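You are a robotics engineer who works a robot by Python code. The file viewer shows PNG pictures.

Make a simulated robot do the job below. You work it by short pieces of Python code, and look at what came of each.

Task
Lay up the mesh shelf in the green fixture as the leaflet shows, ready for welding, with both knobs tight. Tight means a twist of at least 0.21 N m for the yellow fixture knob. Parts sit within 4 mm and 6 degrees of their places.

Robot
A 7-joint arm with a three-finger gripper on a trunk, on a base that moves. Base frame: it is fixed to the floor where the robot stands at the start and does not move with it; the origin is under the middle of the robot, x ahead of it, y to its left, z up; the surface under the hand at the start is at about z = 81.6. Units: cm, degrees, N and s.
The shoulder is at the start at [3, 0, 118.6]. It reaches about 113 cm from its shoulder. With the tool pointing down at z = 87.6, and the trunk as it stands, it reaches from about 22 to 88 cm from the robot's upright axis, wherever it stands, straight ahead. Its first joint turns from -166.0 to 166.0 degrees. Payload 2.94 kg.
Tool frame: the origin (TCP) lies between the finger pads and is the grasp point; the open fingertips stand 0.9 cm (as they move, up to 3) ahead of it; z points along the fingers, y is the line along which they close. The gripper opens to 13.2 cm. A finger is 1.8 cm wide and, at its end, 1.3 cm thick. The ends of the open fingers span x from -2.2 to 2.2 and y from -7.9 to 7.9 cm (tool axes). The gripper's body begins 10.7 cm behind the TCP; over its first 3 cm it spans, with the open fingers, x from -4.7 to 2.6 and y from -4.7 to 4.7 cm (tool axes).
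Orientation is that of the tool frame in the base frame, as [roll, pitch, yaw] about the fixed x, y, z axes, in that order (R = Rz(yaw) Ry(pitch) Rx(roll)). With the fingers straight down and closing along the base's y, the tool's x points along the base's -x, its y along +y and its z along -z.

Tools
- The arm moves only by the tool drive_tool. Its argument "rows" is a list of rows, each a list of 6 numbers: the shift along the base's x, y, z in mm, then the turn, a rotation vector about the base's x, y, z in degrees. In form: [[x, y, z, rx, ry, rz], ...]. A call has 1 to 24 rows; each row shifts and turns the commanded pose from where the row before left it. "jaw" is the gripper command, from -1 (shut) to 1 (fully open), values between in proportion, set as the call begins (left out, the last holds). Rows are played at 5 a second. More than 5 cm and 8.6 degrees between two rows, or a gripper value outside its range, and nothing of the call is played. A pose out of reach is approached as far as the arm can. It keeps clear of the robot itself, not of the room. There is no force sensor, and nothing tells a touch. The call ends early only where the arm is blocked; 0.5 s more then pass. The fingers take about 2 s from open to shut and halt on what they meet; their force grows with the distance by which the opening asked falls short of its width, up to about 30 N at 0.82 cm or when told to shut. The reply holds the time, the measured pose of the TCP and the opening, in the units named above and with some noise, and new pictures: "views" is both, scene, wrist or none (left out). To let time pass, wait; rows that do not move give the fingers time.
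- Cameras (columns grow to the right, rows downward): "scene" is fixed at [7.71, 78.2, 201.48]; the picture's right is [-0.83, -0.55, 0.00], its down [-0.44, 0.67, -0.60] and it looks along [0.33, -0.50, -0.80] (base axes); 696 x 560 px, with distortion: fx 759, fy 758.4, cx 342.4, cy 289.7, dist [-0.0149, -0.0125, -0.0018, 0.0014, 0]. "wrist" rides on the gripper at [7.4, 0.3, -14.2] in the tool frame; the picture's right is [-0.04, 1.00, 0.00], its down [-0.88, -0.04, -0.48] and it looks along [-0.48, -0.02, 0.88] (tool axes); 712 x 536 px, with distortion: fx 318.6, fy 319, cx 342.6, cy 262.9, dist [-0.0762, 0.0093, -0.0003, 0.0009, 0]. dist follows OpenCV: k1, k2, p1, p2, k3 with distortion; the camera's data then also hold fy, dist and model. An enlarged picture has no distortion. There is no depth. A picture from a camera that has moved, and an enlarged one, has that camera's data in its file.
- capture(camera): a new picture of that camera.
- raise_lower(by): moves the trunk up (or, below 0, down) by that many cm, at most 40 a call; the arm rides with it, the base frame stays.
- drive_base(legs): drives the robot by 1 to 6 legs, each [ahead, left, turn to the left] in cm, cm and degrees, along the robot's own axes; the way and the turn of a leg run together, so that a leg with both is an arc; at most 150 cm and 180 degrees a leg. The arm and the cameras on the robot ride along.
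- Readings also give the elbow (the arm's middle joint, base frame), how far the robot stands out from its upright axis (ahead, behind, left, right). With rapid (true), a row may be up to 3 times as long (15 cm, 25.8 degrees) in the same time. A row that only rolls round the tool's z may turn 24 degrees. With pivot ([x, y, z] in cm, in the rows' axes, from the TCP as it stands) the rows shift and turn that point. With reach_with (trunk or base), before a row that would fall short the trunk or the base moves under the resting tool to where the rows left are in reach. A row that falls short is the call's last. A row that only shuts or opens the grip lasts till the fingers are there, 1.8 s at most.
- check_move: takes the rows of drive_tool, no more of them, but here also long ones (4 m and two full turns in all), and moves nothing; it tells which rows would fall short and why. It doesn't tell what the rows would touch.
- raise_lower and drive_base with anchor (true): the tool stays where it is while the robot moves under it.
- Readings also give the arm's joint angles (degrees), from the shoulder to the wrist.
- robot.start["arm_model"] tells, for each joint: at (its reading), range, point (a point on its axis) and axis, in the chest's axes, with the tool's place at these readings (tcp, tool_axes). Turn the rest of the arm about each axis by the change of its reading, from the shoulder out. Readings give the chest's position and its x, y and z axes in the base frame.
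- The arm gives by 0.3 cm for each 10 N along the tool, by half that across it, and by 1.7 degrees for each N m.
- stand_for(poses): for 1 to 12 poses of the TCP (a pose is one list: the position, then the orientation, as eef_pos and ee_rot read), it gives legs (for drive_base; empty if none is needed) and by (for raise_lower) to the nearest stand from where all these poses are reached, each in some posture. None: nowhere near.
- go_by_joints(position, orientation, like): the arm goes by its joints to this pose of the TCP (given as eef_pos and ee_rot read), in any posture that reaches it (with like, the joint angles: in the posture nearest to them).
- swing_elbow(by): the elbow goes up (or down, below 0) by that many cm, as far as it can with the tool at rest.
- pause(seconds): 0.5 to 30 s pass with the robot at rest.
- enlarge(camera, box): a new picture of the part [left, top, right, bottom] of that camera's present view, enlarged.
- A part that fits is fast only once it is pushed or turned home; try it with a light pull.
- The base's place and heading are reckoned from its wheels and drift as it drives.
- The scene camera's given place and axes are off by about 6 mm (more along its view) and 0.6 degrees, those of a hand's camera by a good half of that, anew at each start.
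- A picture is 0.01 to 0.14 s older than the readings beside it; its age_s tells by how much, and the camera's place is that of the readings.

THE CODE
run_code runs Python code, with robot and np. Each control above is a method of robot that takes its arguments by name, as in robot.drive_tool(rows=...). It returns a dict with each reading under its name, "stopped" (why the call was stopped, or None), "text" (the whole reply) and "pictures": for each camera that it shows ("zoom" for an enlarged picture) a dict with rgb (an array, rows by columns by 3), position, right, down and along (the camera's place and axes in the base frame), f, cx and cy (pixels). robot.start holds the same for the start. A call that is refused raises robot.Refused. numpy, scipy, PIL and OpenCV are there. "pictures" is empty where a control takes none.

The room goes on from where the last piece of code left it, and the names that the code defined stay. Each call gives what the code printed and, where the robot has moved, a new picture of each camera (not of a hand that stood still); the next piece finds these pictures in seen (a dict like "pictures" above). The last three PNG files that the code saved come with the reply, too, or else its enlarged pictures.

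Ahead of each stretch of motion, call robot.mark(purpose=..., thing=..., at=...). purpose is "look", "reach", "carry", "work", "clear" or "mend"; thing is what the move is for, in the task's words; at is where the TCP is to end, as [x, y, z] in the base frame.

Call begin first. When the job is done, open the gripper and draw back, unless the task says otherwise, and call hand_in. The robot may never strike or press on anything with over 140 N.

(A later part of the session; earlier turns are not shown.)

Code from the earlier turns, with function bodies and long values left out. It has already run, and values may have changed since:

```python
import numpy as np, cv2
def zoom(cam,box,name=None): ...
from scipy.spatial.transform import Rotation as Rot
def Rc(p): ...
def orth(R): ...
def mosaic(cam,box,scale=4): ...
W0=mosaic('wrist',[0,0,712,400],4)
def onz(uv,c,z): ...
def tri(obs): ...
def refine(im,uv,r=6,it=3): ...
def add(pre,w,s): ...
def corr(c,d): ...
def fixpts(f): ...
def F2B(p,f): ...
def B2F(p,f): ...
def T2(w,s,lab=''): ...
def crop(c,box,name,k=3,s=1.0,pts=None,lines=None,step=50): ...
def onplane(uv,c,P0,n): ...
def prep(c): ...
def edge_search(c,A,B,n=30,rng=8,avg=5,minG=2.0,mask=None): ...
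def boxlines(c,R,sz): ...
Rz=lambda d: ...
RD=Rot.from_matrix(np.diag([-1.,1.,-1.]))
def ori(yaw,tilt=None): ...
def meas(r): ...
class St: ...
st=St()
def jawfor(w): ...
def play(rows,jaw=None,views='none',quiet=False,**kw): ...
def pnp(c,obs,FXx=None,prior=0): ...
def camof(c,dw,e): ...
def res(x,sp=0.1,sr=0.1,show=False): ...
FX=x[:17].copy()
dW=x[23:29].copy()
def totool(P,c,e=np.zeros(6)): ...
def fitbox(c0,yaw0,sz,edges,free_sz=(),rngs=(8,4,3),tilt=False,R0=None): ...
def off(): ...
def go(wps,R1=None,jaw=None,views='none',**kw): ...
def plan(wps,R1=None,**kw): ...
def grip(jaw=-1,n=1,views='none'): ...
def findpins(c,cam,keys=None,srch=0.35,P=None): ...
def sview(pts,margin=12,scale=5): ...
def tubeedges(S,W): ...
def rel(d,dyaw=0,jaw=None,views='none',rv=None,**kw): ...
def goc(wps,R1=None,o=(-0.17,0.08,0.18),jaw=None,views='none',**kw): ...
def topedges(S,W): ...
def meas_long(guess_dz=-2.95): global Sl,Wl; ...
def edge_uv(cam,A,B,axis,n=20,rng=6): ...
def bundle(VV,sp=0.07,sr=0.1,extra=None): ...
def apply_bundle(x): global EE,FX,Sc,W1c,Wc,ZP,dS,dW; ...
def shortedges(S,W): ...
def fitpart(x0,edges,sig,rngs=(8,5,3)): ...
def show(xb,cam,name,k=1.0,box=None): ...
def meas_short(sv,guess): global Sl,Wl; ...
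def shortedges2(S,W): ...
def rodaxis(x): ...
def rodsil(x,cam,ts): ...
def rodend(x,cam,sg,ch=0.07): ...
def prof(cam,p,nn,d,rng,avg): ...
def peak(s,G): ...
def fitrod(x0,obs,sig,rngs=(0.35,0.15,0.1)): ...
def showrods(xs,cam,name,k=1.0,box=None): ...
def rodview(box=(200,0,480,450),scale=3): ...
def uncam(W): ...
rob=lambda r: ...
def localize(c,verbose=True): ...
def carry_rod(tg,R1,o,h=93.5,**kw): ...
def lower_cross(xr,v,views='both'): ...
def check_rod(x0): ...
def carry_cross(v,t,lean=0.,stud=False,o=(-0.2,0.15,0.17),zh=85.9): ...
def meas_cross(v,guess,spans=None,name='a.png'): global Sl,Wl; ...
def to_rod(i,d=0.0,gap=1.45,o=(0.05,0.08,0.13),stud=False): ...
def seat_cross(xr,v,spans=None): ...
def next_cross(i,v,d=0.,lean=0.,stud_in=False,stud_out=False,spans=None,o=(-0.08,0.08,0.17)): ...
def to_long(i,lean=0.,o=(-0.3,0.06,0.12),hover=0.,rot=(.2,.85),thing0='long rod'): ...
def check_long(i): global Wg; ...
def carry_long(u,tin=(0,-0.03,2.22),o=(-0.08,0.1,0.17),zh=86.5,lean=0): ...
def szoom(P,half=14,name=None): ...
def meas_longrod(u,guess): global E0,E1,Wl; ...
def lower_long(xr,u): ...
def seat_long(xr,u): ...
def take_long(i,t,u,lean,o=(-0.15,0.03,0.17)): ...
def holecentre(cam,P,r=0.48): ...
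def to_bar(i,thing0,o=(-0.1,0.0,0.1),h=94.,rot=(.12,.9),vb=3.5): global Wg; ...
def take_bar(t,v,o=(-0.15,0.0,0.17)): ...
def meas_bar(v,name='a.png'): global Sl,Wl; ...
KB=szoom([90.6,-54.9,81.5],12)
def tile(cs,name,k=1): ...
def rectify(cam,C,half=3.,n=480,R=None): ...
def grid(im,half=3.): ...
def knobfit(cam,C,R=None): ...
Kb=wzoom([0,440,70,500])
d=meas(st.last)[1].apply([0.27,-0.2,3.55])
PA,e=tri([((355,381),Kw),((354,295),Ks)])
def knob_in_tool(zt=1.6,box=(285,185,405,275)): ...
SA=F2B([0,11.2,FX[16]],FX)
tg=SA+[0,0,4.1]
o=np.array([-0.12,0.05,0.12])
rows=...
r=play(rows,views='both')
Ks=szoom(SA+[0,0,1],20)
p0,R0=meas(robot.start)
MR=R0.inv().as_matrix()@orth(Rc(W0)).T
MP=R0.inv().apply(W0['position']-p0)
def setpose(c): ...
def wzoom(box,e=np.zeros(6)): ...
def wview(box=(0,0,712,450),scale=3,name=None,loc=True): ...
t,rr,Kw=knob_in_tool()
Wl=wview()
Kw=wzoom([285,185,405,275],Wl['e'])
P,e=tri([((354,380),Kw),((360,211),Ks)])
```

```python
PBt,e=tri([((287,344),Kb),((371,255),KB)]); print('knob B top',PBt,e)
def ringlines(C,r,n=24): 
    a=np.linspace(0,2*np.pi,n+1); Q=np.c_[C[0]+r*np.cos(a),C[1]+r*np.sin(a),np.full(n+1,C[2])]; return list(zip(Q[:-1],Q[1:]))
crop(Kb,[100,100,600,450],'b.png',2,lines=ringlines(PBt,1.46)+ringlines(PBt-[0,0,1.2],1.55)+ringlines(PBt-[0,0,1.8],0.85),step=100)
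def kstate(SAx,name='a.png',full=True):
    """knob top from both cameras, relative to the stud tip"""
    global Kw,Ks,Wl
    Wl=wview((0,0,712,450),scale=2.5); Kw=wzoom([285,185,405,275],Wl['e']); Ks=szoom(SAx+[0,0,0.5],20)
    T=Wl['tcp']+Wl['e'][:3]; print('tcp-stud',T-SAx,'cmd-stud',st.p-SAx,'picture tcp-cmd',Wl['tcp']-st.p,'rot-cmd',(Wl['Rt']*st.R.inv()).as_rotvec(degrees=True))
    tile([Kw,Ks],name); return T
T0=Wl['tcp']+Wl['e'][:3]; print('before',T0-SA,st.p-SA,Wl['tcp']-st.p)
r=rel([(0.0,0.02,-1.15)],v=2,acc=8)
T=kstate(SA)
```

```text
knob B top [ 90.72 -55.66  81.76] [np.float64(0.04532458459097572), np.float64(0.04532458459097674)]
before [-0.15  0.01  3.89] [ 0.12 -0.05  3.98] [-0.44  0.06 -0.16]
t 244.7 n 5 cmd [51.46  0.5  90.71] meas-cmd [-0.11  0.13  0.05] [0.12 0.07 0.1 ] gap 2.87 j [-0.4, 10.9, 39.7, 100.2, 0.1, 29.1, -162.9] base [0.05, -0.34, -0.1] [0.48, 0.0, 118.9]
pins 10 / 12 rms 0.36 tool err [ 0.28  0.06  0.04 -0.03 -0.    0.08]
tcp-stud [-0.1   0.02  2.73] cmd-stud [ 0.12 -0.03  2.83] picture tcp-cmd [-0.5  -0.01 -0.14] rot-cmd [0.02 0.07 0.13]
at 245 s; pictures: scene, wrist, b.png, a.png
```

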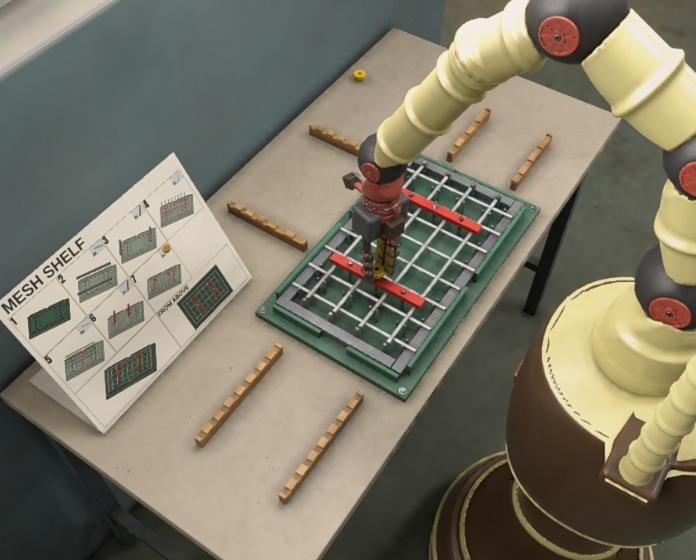

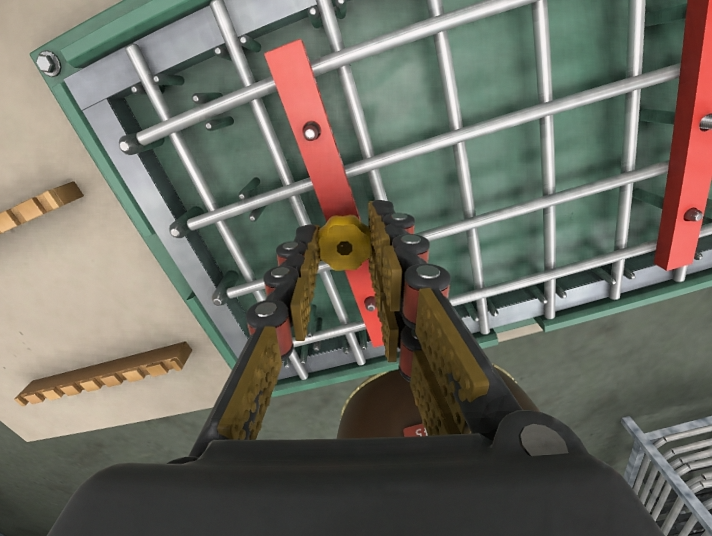

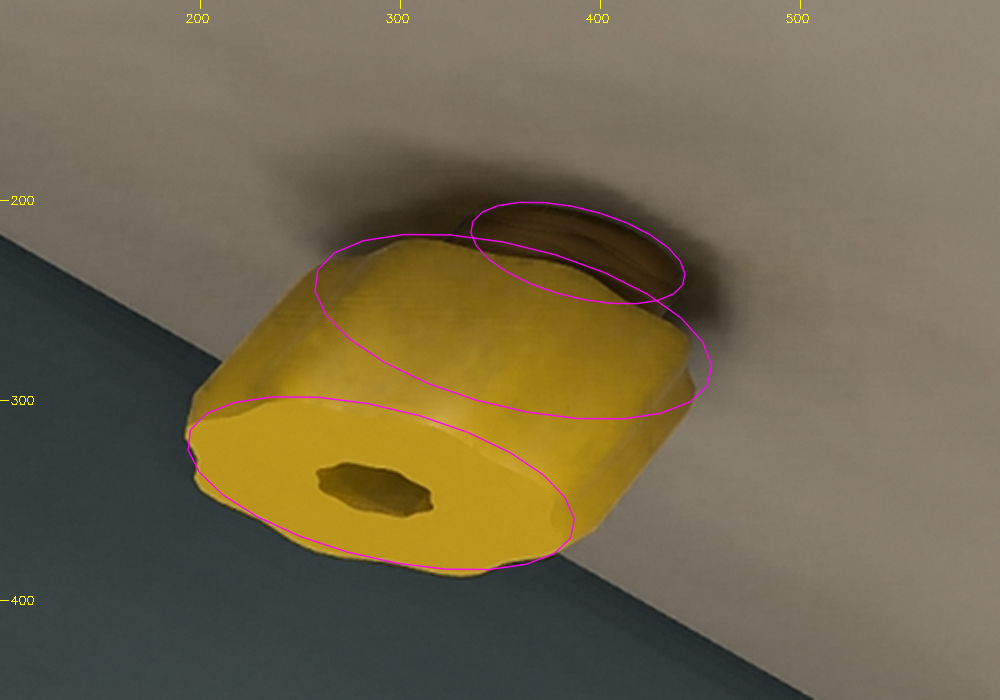

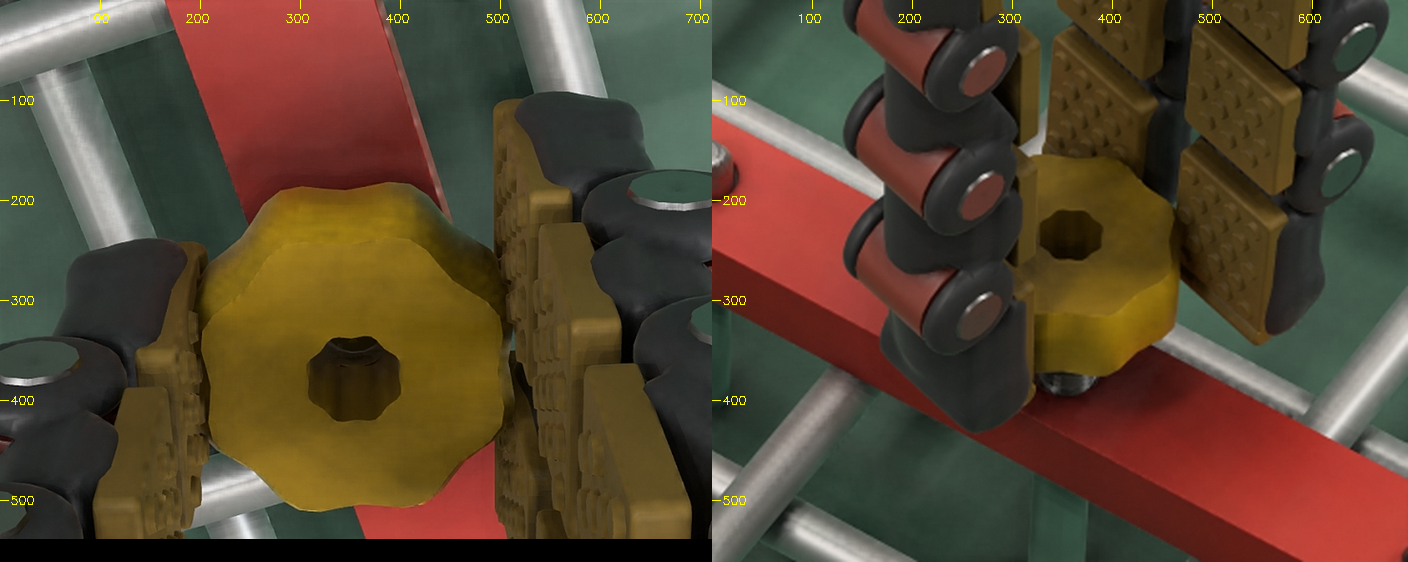

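```python
r=rel([(0.0,0.0,-0.45)],v=1.5,acc=8)
T=kstate(SA)
```

```text
t 245.7 n 3 cmd [51.46  0.5  90.26] meas-cmd [-0.19 -0.02  0.09] [0.03 0.1  0.1 ] gap 2.87 j [-0.4, 11.3, 39.9, 100.0, 0.1, 28.7, -162.9] base [0.05, -0.34, -0.1] [0.44, 0.0, 118.91]
pins 8 / 10 rms 0.23 tool err [ 0.02 -0.09 -0.02 -0.01  0.    0.01]
tcp-stud [-0.1   0.03  2.29] cmd-stud [ 0.12 -0.03  2.38] picture tcp-cmd [-0.24  0.15 -0.06] rot-cmd [-0.13  0.05  0.22]
at 246 s; pictures: scene, wrist, a.png
```

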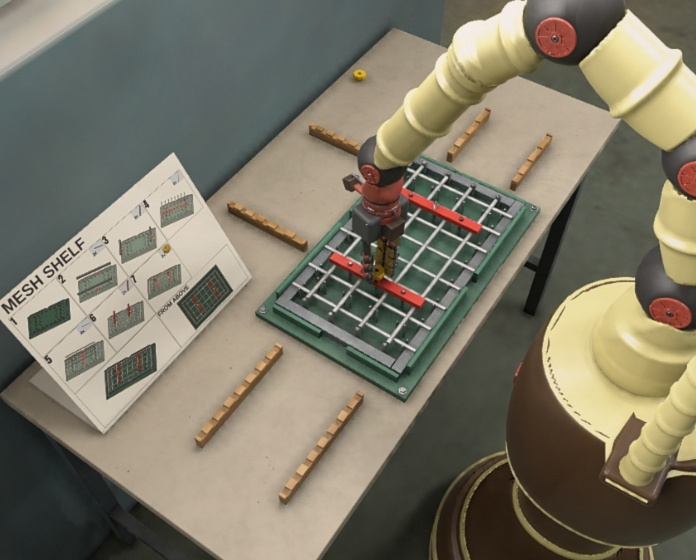

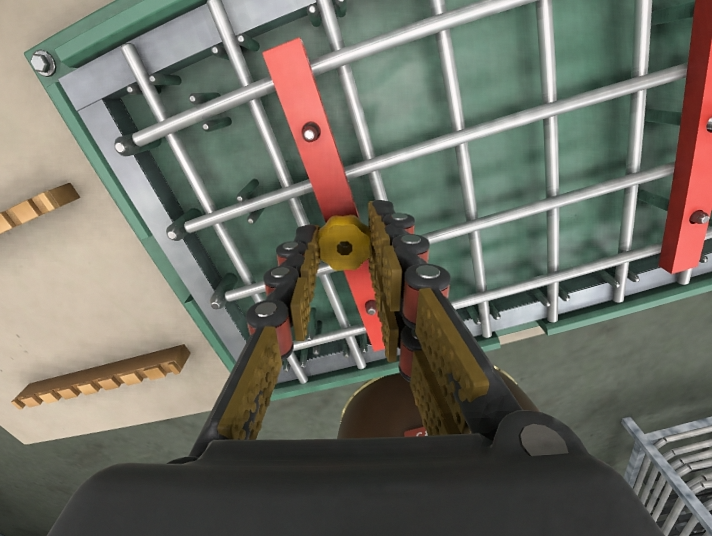

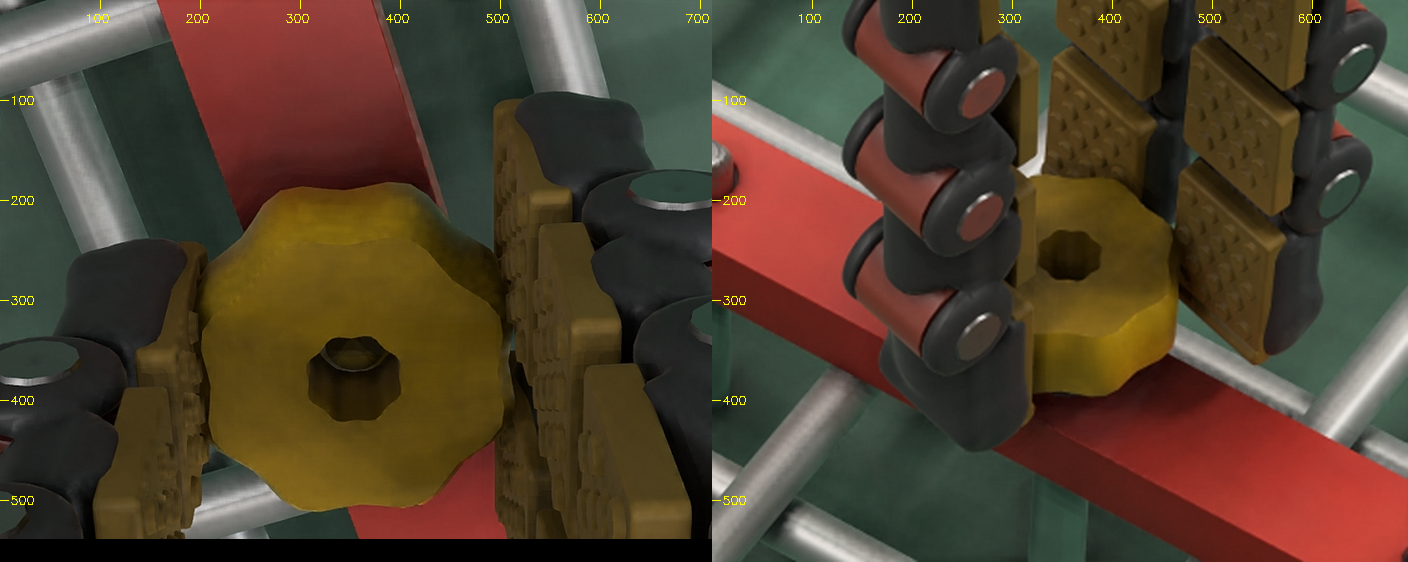

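```python
r=rel([(0.0,0.0,-0.5)],v=1.5,acc=8)
T=kstate(SA)
```

```text
t 246.3 n 3 cmd [51.46  0.5  89.76] meas-cmd [-0.17 -0.07  0.35] [0.15 0.16 0.1 ] gap 2.87 j [-0.3, 11.6, 40.0, 99.8, 0.3, 28.6, -163.1] base [0.05, -0.34, -0.1] [0.46, 0.18, 118.77]
pins 7 / 8 rms 0.27 tool err [ 0.13 -0.06 -0.05 -0.    0.   -0.04]
tcp-stud [-0.16  0.03  2.07] cmd-stud [ 0.12 -0.03  1.88] picture tcp-cmd [-0.42  0.12  0.25] rot-cmd [-0.03  0.15  0.29]
at 246 s; pictures: scene, wrist, a.png
```

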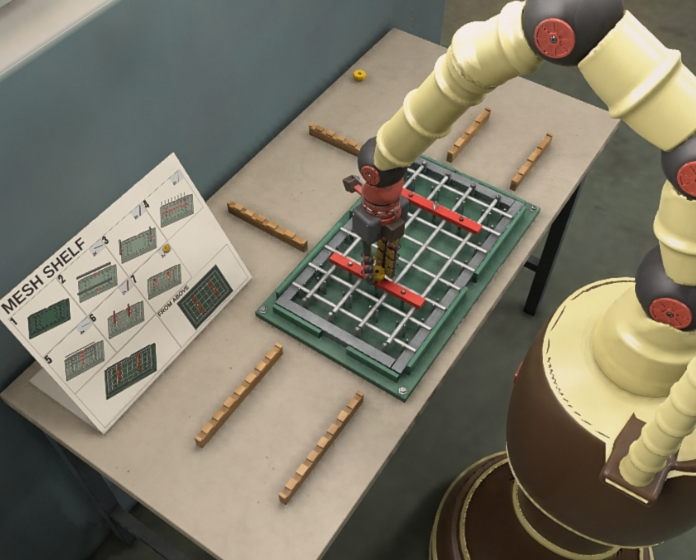

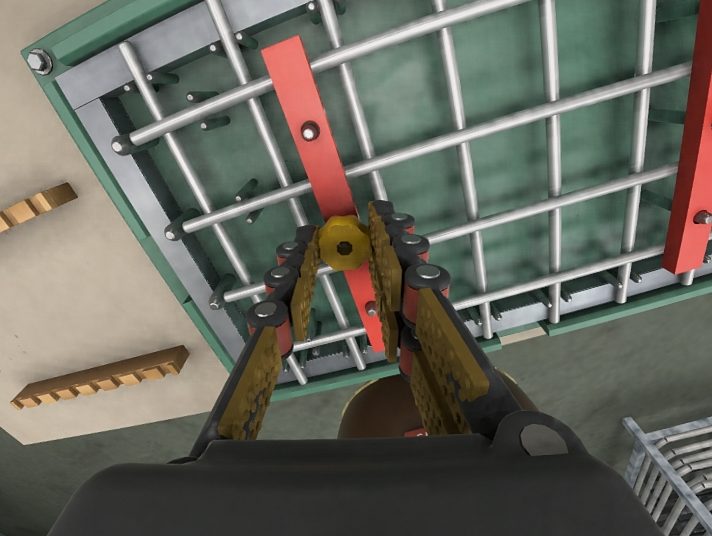

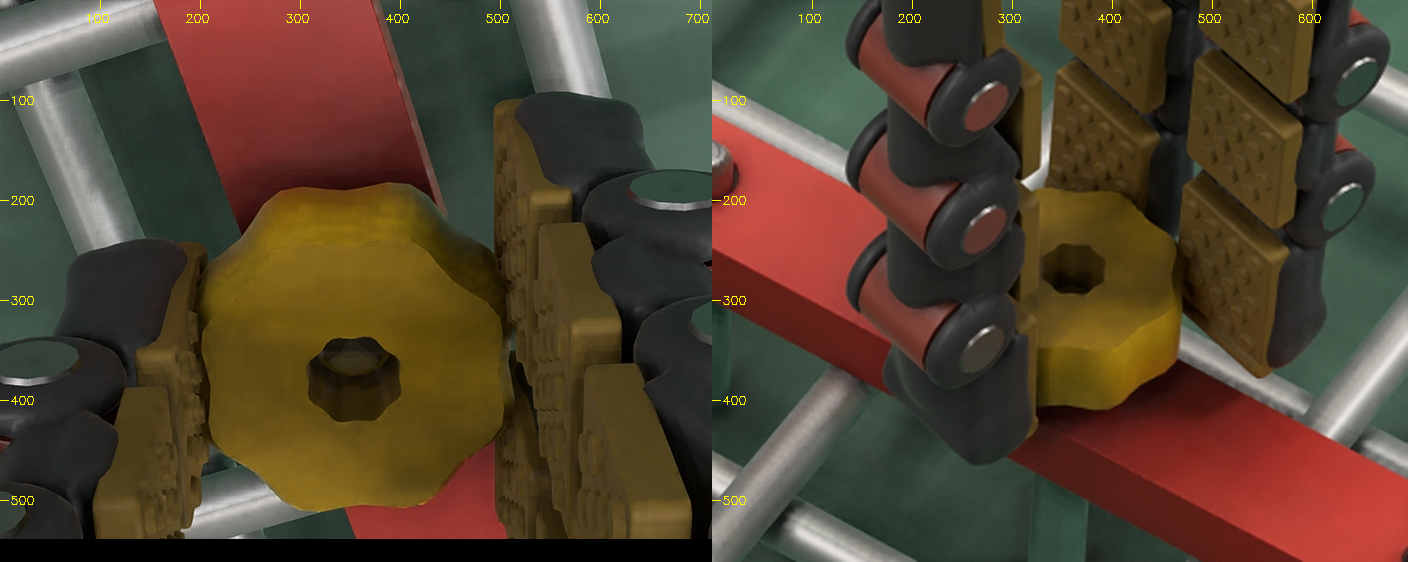

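```python
robot.mark(purpose='work',thing='knob',at=(SA+[0,0,1.65]).tolist())
def roll(deg,step=22.,jaw=None,views='none',quiet=False):
    """turn about the tool's axis; deg>0 is clockwise seen from above"""
    a=abs(deg)
    if a<=step*0.6: w=np.array([a])
    else:
        n=max(2,int(np.ceil(a/step+1))); w=np.r_[.5,np.ones(n-2),.5]; w=w/w.sum()*a
    ax=st.R.apply([0,0,1])*np.sign(deg)
    return play(np.c_[np.zeros((len(w),3)),w[:,None]*ax],jaw=jaw,views=views,quiet=quiet)
def kstate(SAx,name='a.png'):
    global Kw,Ks,Wl
    Wl=wview((0,0,712,450),scale=2.5); Kw=wzoom([285,185,405,275],Wl['e']); Ks=szoom(SAx+[0,0,0.5],20)
    T=Wl['tcp']+Wl['e'][:3]; Rt=Rot.from_rotvec(Wl['e'][3:],degrees=True)*Wl['Rt']
    print('tcp-stud',T-SAx,'cmd-stud',st.p-SAx,'rot-cmd',(Rt*st.R.inv()).as_rotvec(degrees=True))
    tile([Kw,Ks],name); return T
r=roll(120)
T=kstate(SA)
```

```text
t 248.1 n 7 cmd [51.46  0.5  89.76] meas-cmd [-0.14  0.06  0.29] [ 0.28 -0.01  0.3 ] gap 2.87 j [-0.2, 11.6, 39.9, 100.0, 0.6, 28.1, -43.6] base [0.05, -0.34, -0.1] [0.47, 0.22, 118.76]
pins 11 / 13 rms 0.63 tool err [ 0.08  0.09  0.03  0.   -0.01 -0.01]
tcp-stud [0.1  0.1  2.02] cmd-stud [ 0.12 -0.03  1.88] rot-cmd [ 0.24 -0.04  0.29]
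at 248 s; pictures: scene, wrist, a.png
```

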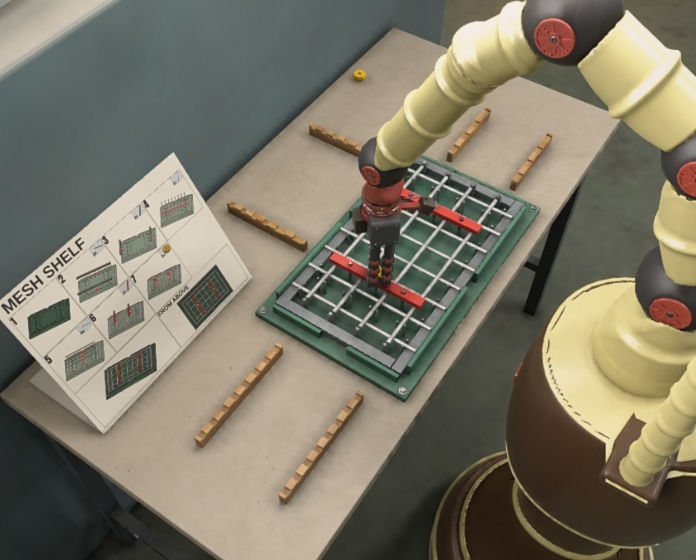

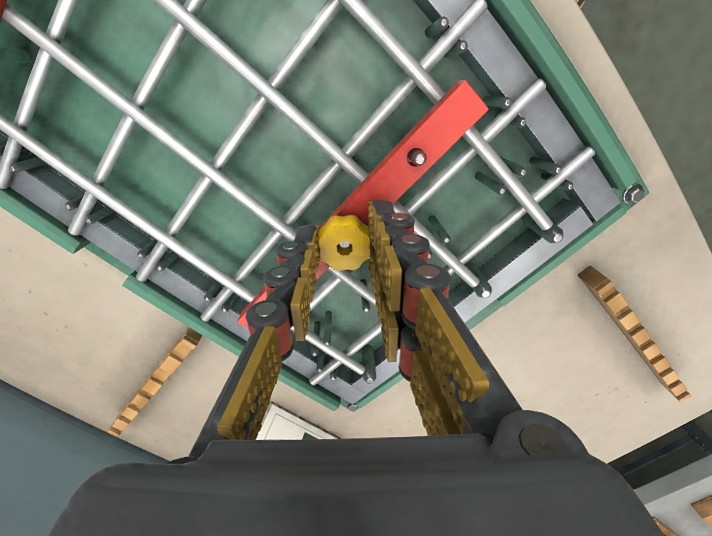

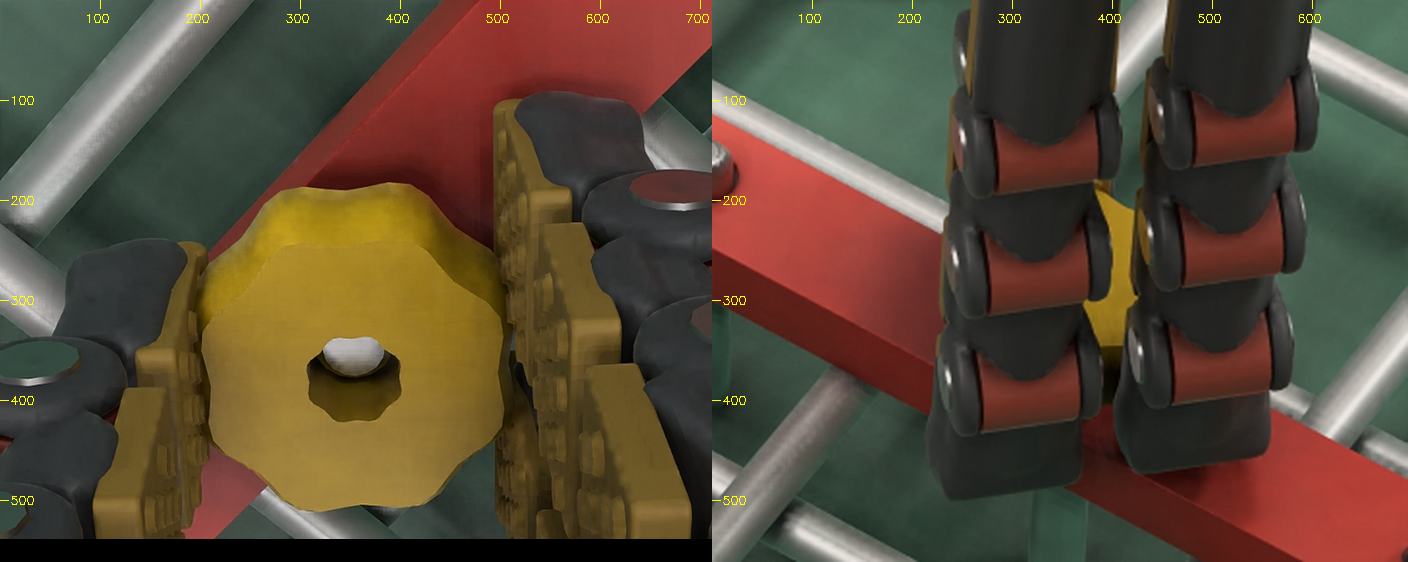

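```python
r=roll(203)
T=kstate(SA)
```

```text
t 250.8 n 11 cmd [51.46  0.5  89.76] meas-cmd [-0.24 -0.07  0.22] [-0.1   0.28  0.4 ] gap 2.87 j [-0.4, 11.8, 40.1, 99.7, 0.0, 28.6, 160.1] base [0.05, -0.34, -0.1] [0.45, 0.18, 118.76]
pins 13 / 13 rms 0.6 tool err [ 0.03 -0.   -0.   -0.06 -0.04  0.08]
tcp-stud [-0.15 -0.07  1.99] cmd-stud [ 0.12 -0.03  1.88] rot-cmd [-0.09  0.16  0.36]
at 251 s; pictures: scene, wrist, a.png
```

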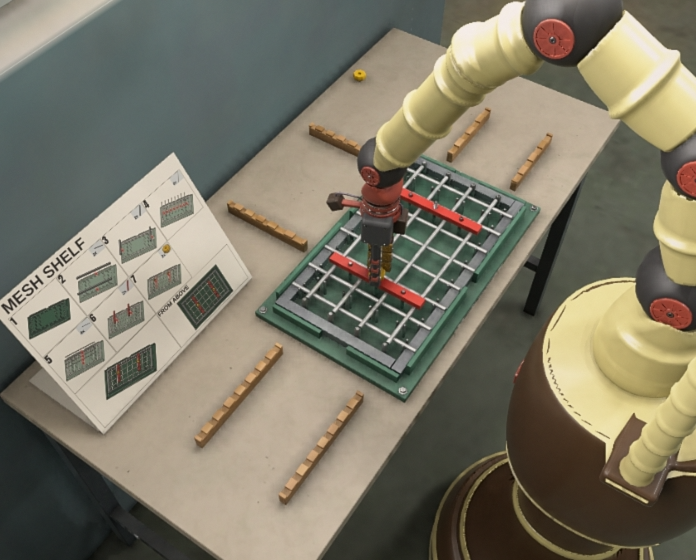

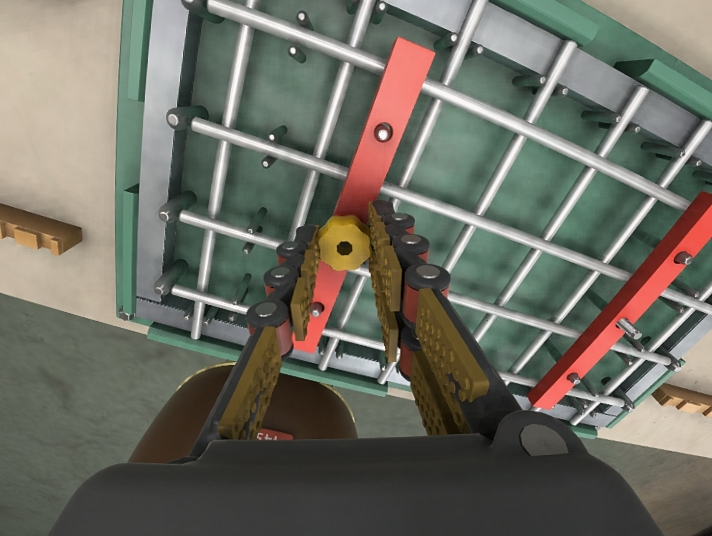

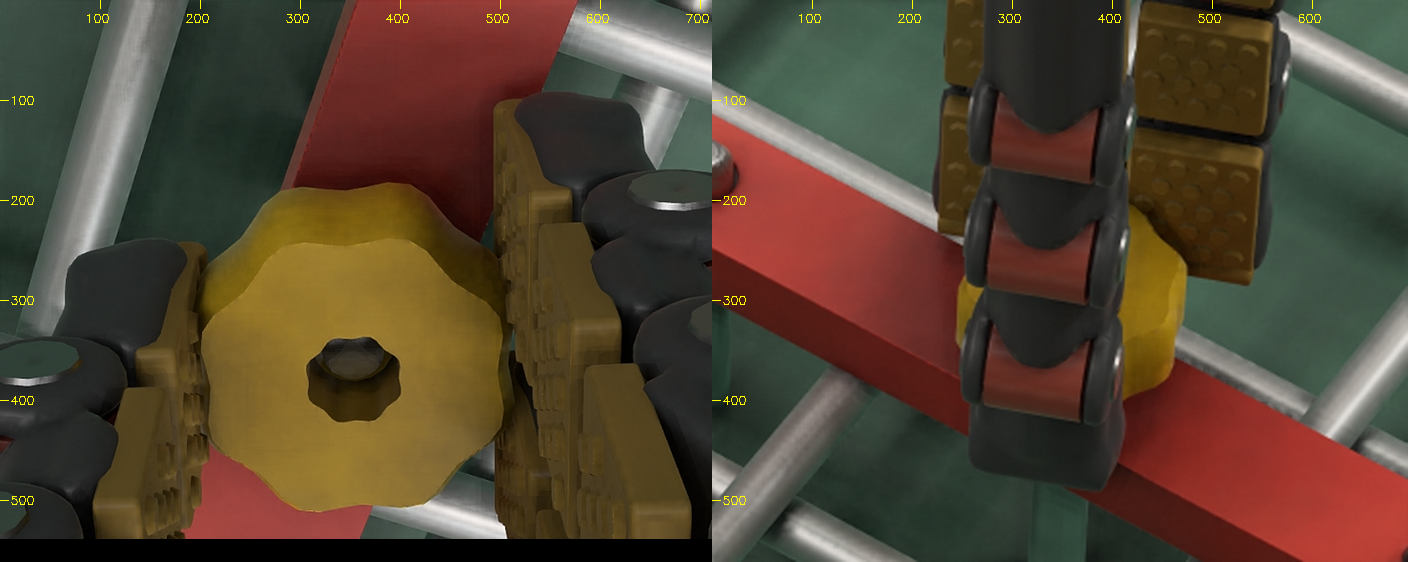

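```python
r=rel([(0,0,0.42)],v=2,acc=8)
T=kstate(SA)
```

```text
t 251.4 n 3 cmd [51.46  0.5  90.18] meas-cmd [-0.24 -0.07 -0.2 ] [-0.01  0.32  0.4 ] gap 2.87 j [-0.3, 11.7, 40.1, 99.8, 0.1, 28.5, 160.0] base [0.05, -0.34, -0.1] [0.51, 0.11, 118.78]
pins 15 / 15 rms 0.5 tool err [ 0.02 -0.   -0.   -0.08 -0.03  0.05]
tcp-stud [-0.15 -0.07  1.99] cmd-stud [ 0.12 -0.03  2.3 ] rot-cmd [-0.06  0.19  0.3 ]
at 251 s; pictures: scene, wrist, a.png
```

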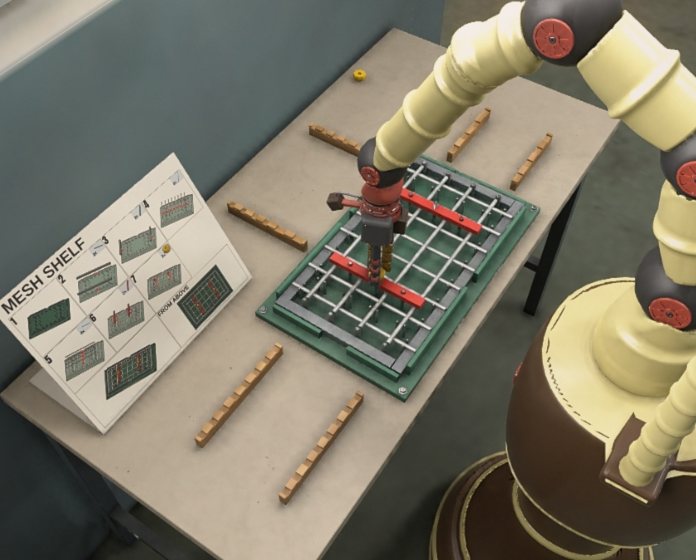

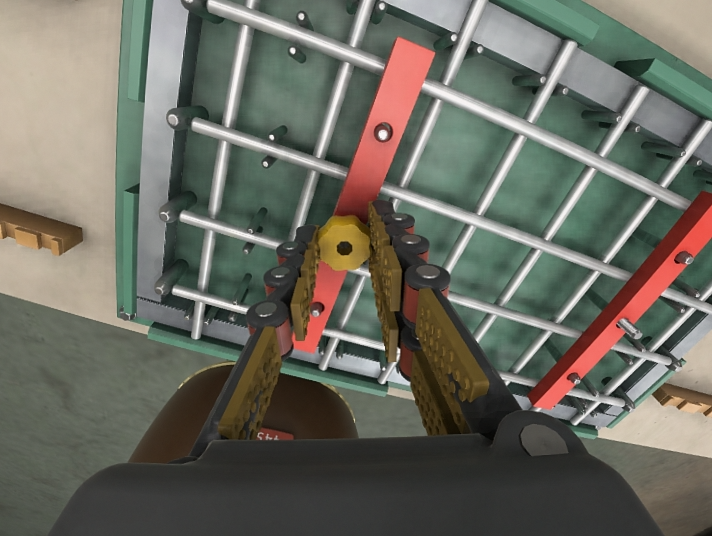

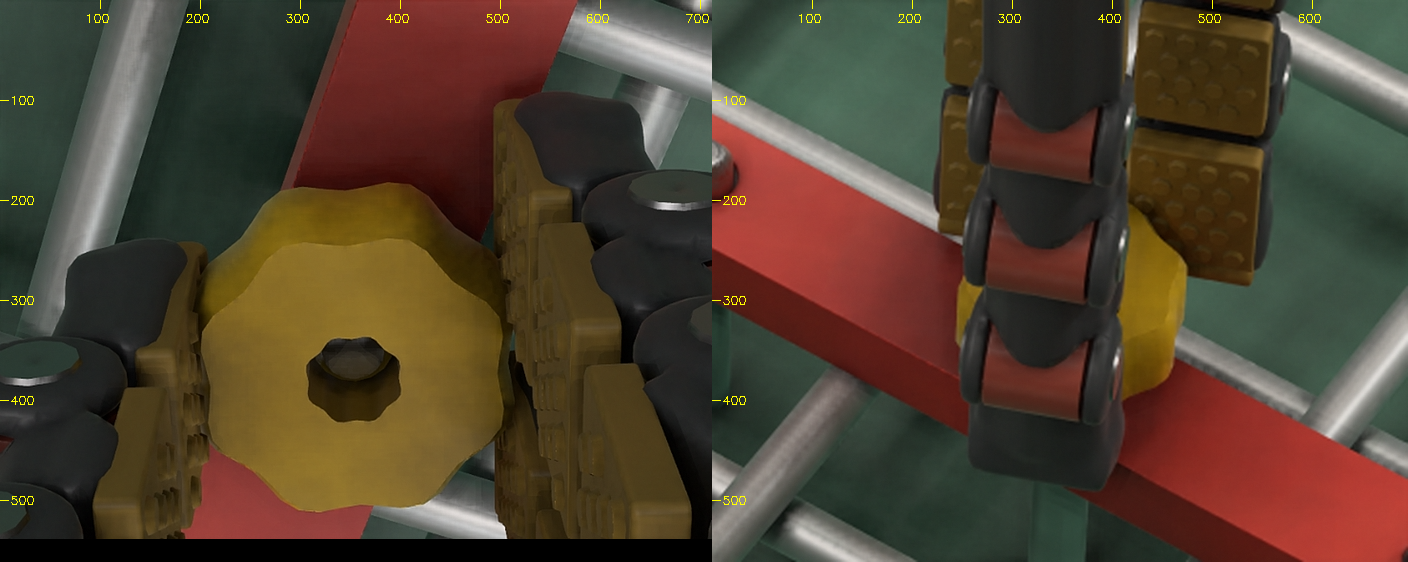

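```python
def rewind(dz=0.,dxy=(0,0),deg=315):
    play([[dxy[0]*10,dxy[1]*10,dz*10,0,0,0]] if (dz or any(dxy)) else [[0]*6],jaw=jawfor(4.1))
    if st.last['finger_gap']<3.8: grip(jawfor(4.1))
    return roll(-deg,step=23.5)
r=rewind(-0.12)
T=kstate(SA)
```

```text
t 252.4 n 1 cmd [51.46  0.5  90.06] meas-cmd [-0.06 -0.1  -0.09] [-0.01  0.32  0.4 ] gap 4.16 j [-0.3, 11.7, 40.0, 99.7, 0.0, 28.7, 160.0] base [0.05, -0.34, -0.1] [0.55, 0.07, 118.79]
t 255.7 n 15 cmd [51.46  0.5  90.06] meas-cmd [ 0.03 -0.21 -0.03] [-0.31  0.04  0.4 ] gap 4.16 j [-0.5, 11.7, 39.8, 99.8, -0.5, 28.6, -154.5] base [0.05, -0.34, -0.1] [0.55, 0.07, 118.79]
pins 11 / 12 rms 0.48 tool err [ 0.17  0.03  0.09  0.02 -0.02  0.03]
tcp-stud [ 0.07 -0.02  2.06] cmd-stud [ 0.12 -0.03  2.18] rot-cmd [-0.44  0.21  0.46]
at 256 s; pictures: scene, wrist, a.png
```

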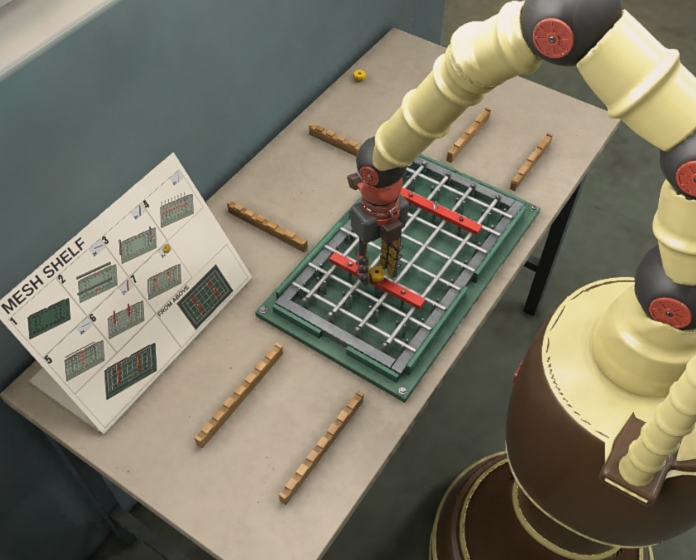

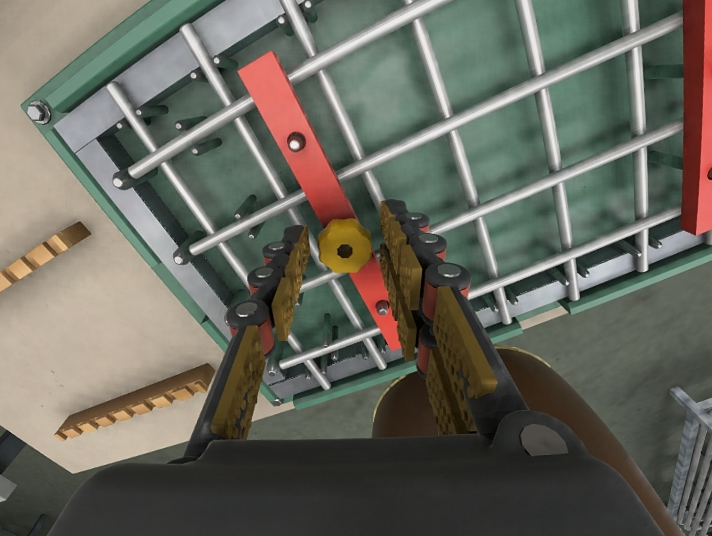

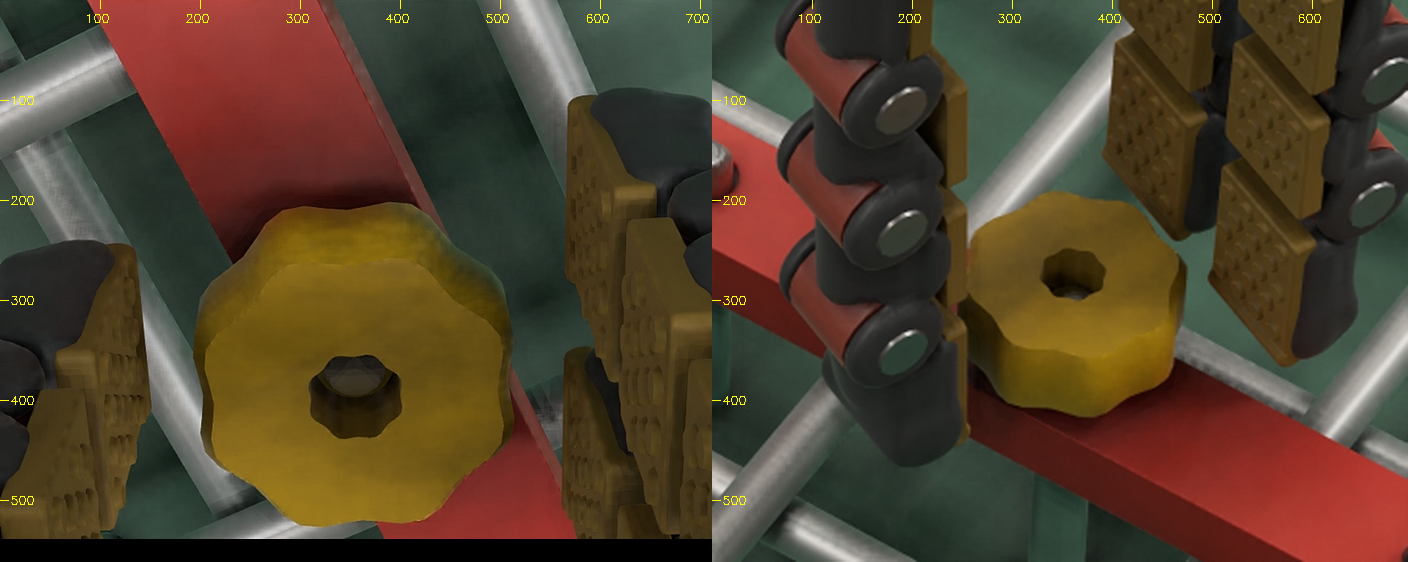

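```python
import inspect
robot.mark(purpose='work',thing='yellow knob on the left stud: screw it down',at=[51.33,0.53,90.0])
play([[-1.4,0.4,0,0,0,0]],jaw=-1)
if st.last['finger_gap']>3.2: grip(-1)
T0=kstate(SA,'b.png')
roll(315)
T1=kstate(SA)
```

```text
t 256.8 n 1 cmd [51.32  0.54 90.06] meas-cmd [ 0.01 -0.04 -0.01] [-0.31  0.04  0.4 ] gap 2.85 j [-0.6, 11.5, 40.0, 100.1, -0.5, 28.3, -154.4] base [0.05, -0.34, -0.1] [0.56, 0.1, 118.79]
pins 9 / 10 rms 0.37 tool err [ 0.11 -0.07 -0.02 -0.04  0.01  0.03]
tcp-stud [-0.13  0.06  2.06] cmd-stud [-0.02  0.01  2.18] rot-cmd [-0.36  0.06  0.36]
t 260.4 n 16 cmd [51.32  0.54 90.06] meas-cmd [ 0.03 -0.03 -0.08] [-0.19 -0.07 -0.2 ] gap 2.85 j [-0.5, 11.3, 40.1, 100.3, -0.3, 27.8, 160.9] base [0.05, -0.34, -0.1] [0.55, 0.17, 118.81]
pins 15 / 15 rms 0.53 tool err [ 0.28 -0.02  0.03 -0.03 -0.06  0.11]
tcp-stud [-0.14 -0.05  1.97] cmd-stud [-0.02  0.01  2.18] rot-cmd [-0.25 -0.21 -0.11]
at 260 s; pictures: scene, wrist, b.png, a.png
```

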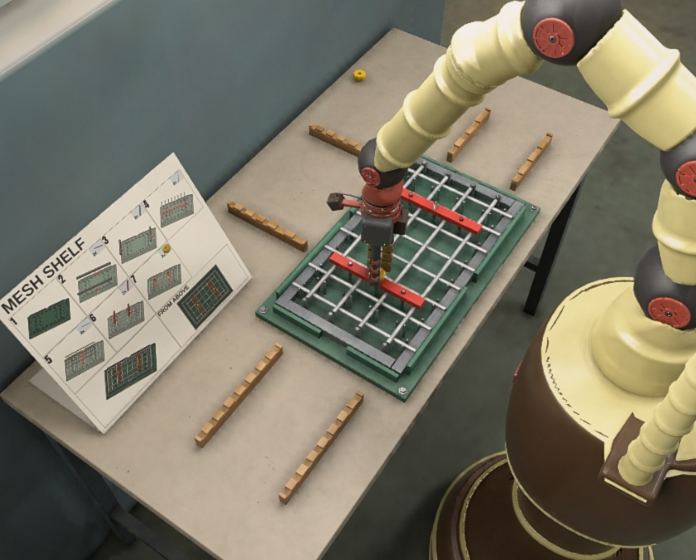

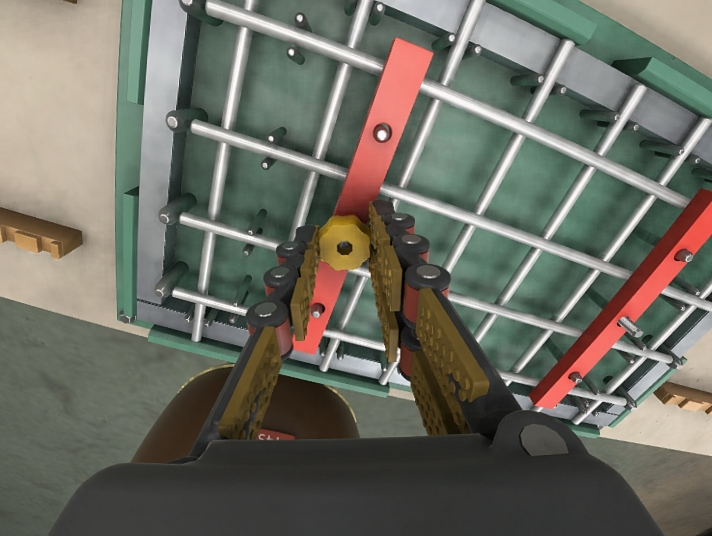

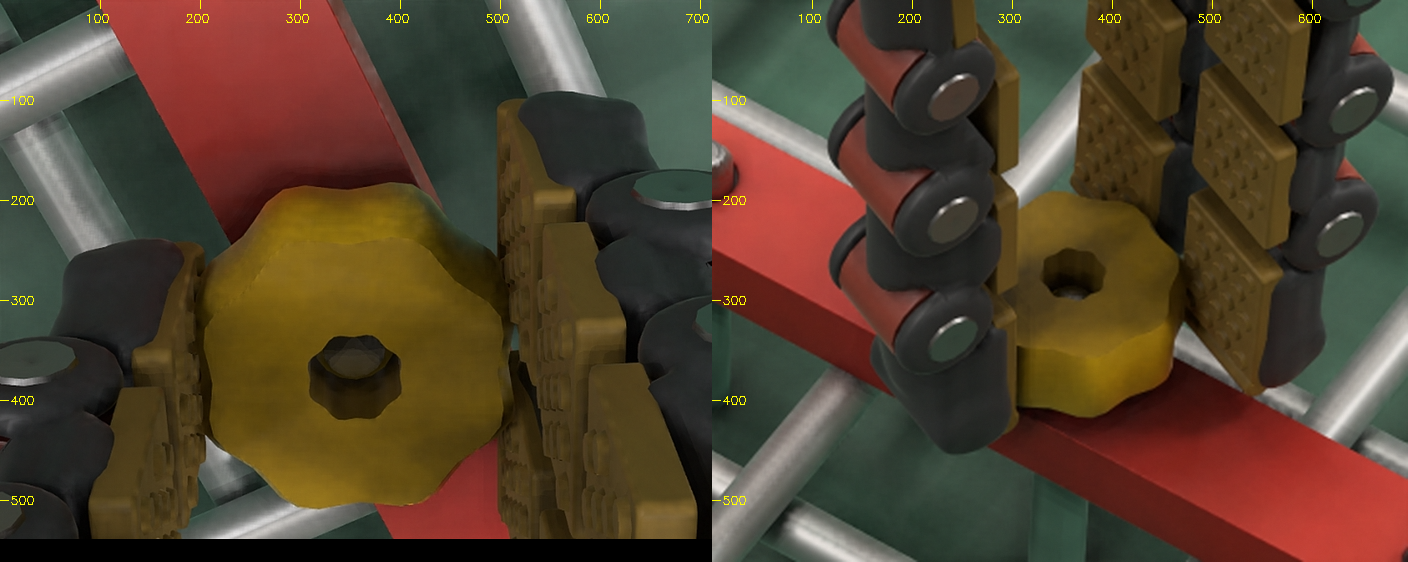

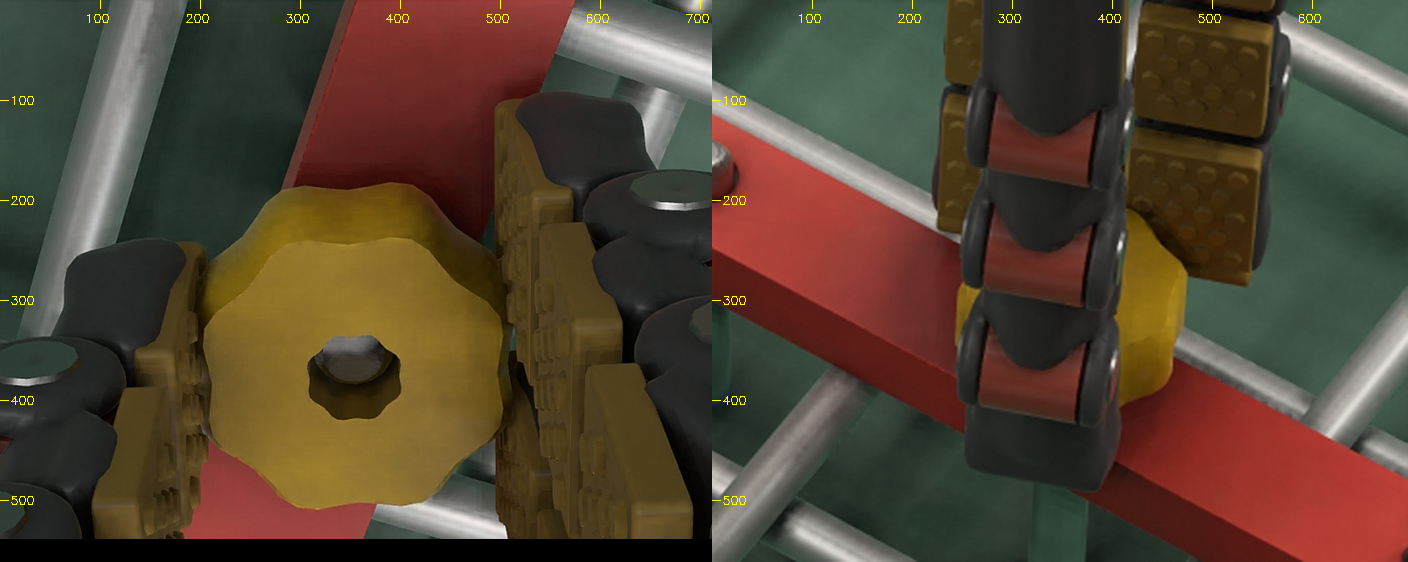

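```python
def stroke(S,dz=-0.1,deg=315,back=315,dxy=(0,0),check=False):
    rewind(dz=dz,dxy=dxy,deg=back)
    grip(-1)
    if st.last['finger_gap']>3.2: grip(-1)
    kstate(S,'b.png')
    roll(deg)
    kstate(S,'a.png')
stroke(SA,dz=-0.1)
```

```text
t 261.3 n 1 cmd [51.32  0.54 89.96] meas-cmd [-0.02 -0.1   0.01] [-0.19 -0.07  0.3 ] gap 4.07 j [-0.5, 11.4, 40.1, 100.3, -0.4, 28.0, 160.6] base [0.05, -0.34, -0.1] [0.56, 0.16, 118.9]
t 264.8 n 15 cmd [51.32  0.54 89.96] meas-cmd [-0.05 -0.21  0.12] [0.22 0.01 0.4 ] gap 4.07 j [-0.3, 11.5, 39.8, 100.4, 0.3, 28.1, -155.3] base [0.05, -0.34, -0.1] [0.52, 0.16, 118.9]
t 266.0 n 1 cmd [51.32  0.54 89.96] meas-cmd [ 0.01 -0.04  0.15] [-0.01  0.22  0.2 ] gap 2.86 j [-0.4, 11.7, 39.7, 100.2, 0.1, 28.4, -154.9] base [0.05, -0.34, -0.1] [0.55, 0.17, 118.9]
pins 12 / 12 rms 0.61 tool err [ 0.07 -0.08 -0.01  0.01  0.02  0.12]
tcp-stud [-0.17  0.07  2.05] cmd-stud [-0.02  0.01  2.08] rot-cmd [-0.05  0.23  0.14]
t 269.7 n 16 cmd [51.32  0.54 89.96] meas-cmd [-0.06 -0.14  0.  ] [-0.35  0.09 -0.1 ] gap 2.86 j [-0.5, 11.5, 39.9, 100.3, -0.4, 28.0, 161.0] base [0.05, -0.34, -0.1] [0.57, 0.11, 118.78]
pins 16 / 16 rms 0.75 tool err [ 0.15 -0.    0.12 -0.07 -0.11  0.06]
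tcp-stud [-0.17 -0.07  1.95] cmd-stud [-0.02  0.01  2.08] rot-cmd [-0.28  0.04 -0.08]
at 270 s; pictures: scene, wrist, b.png, a.png
```

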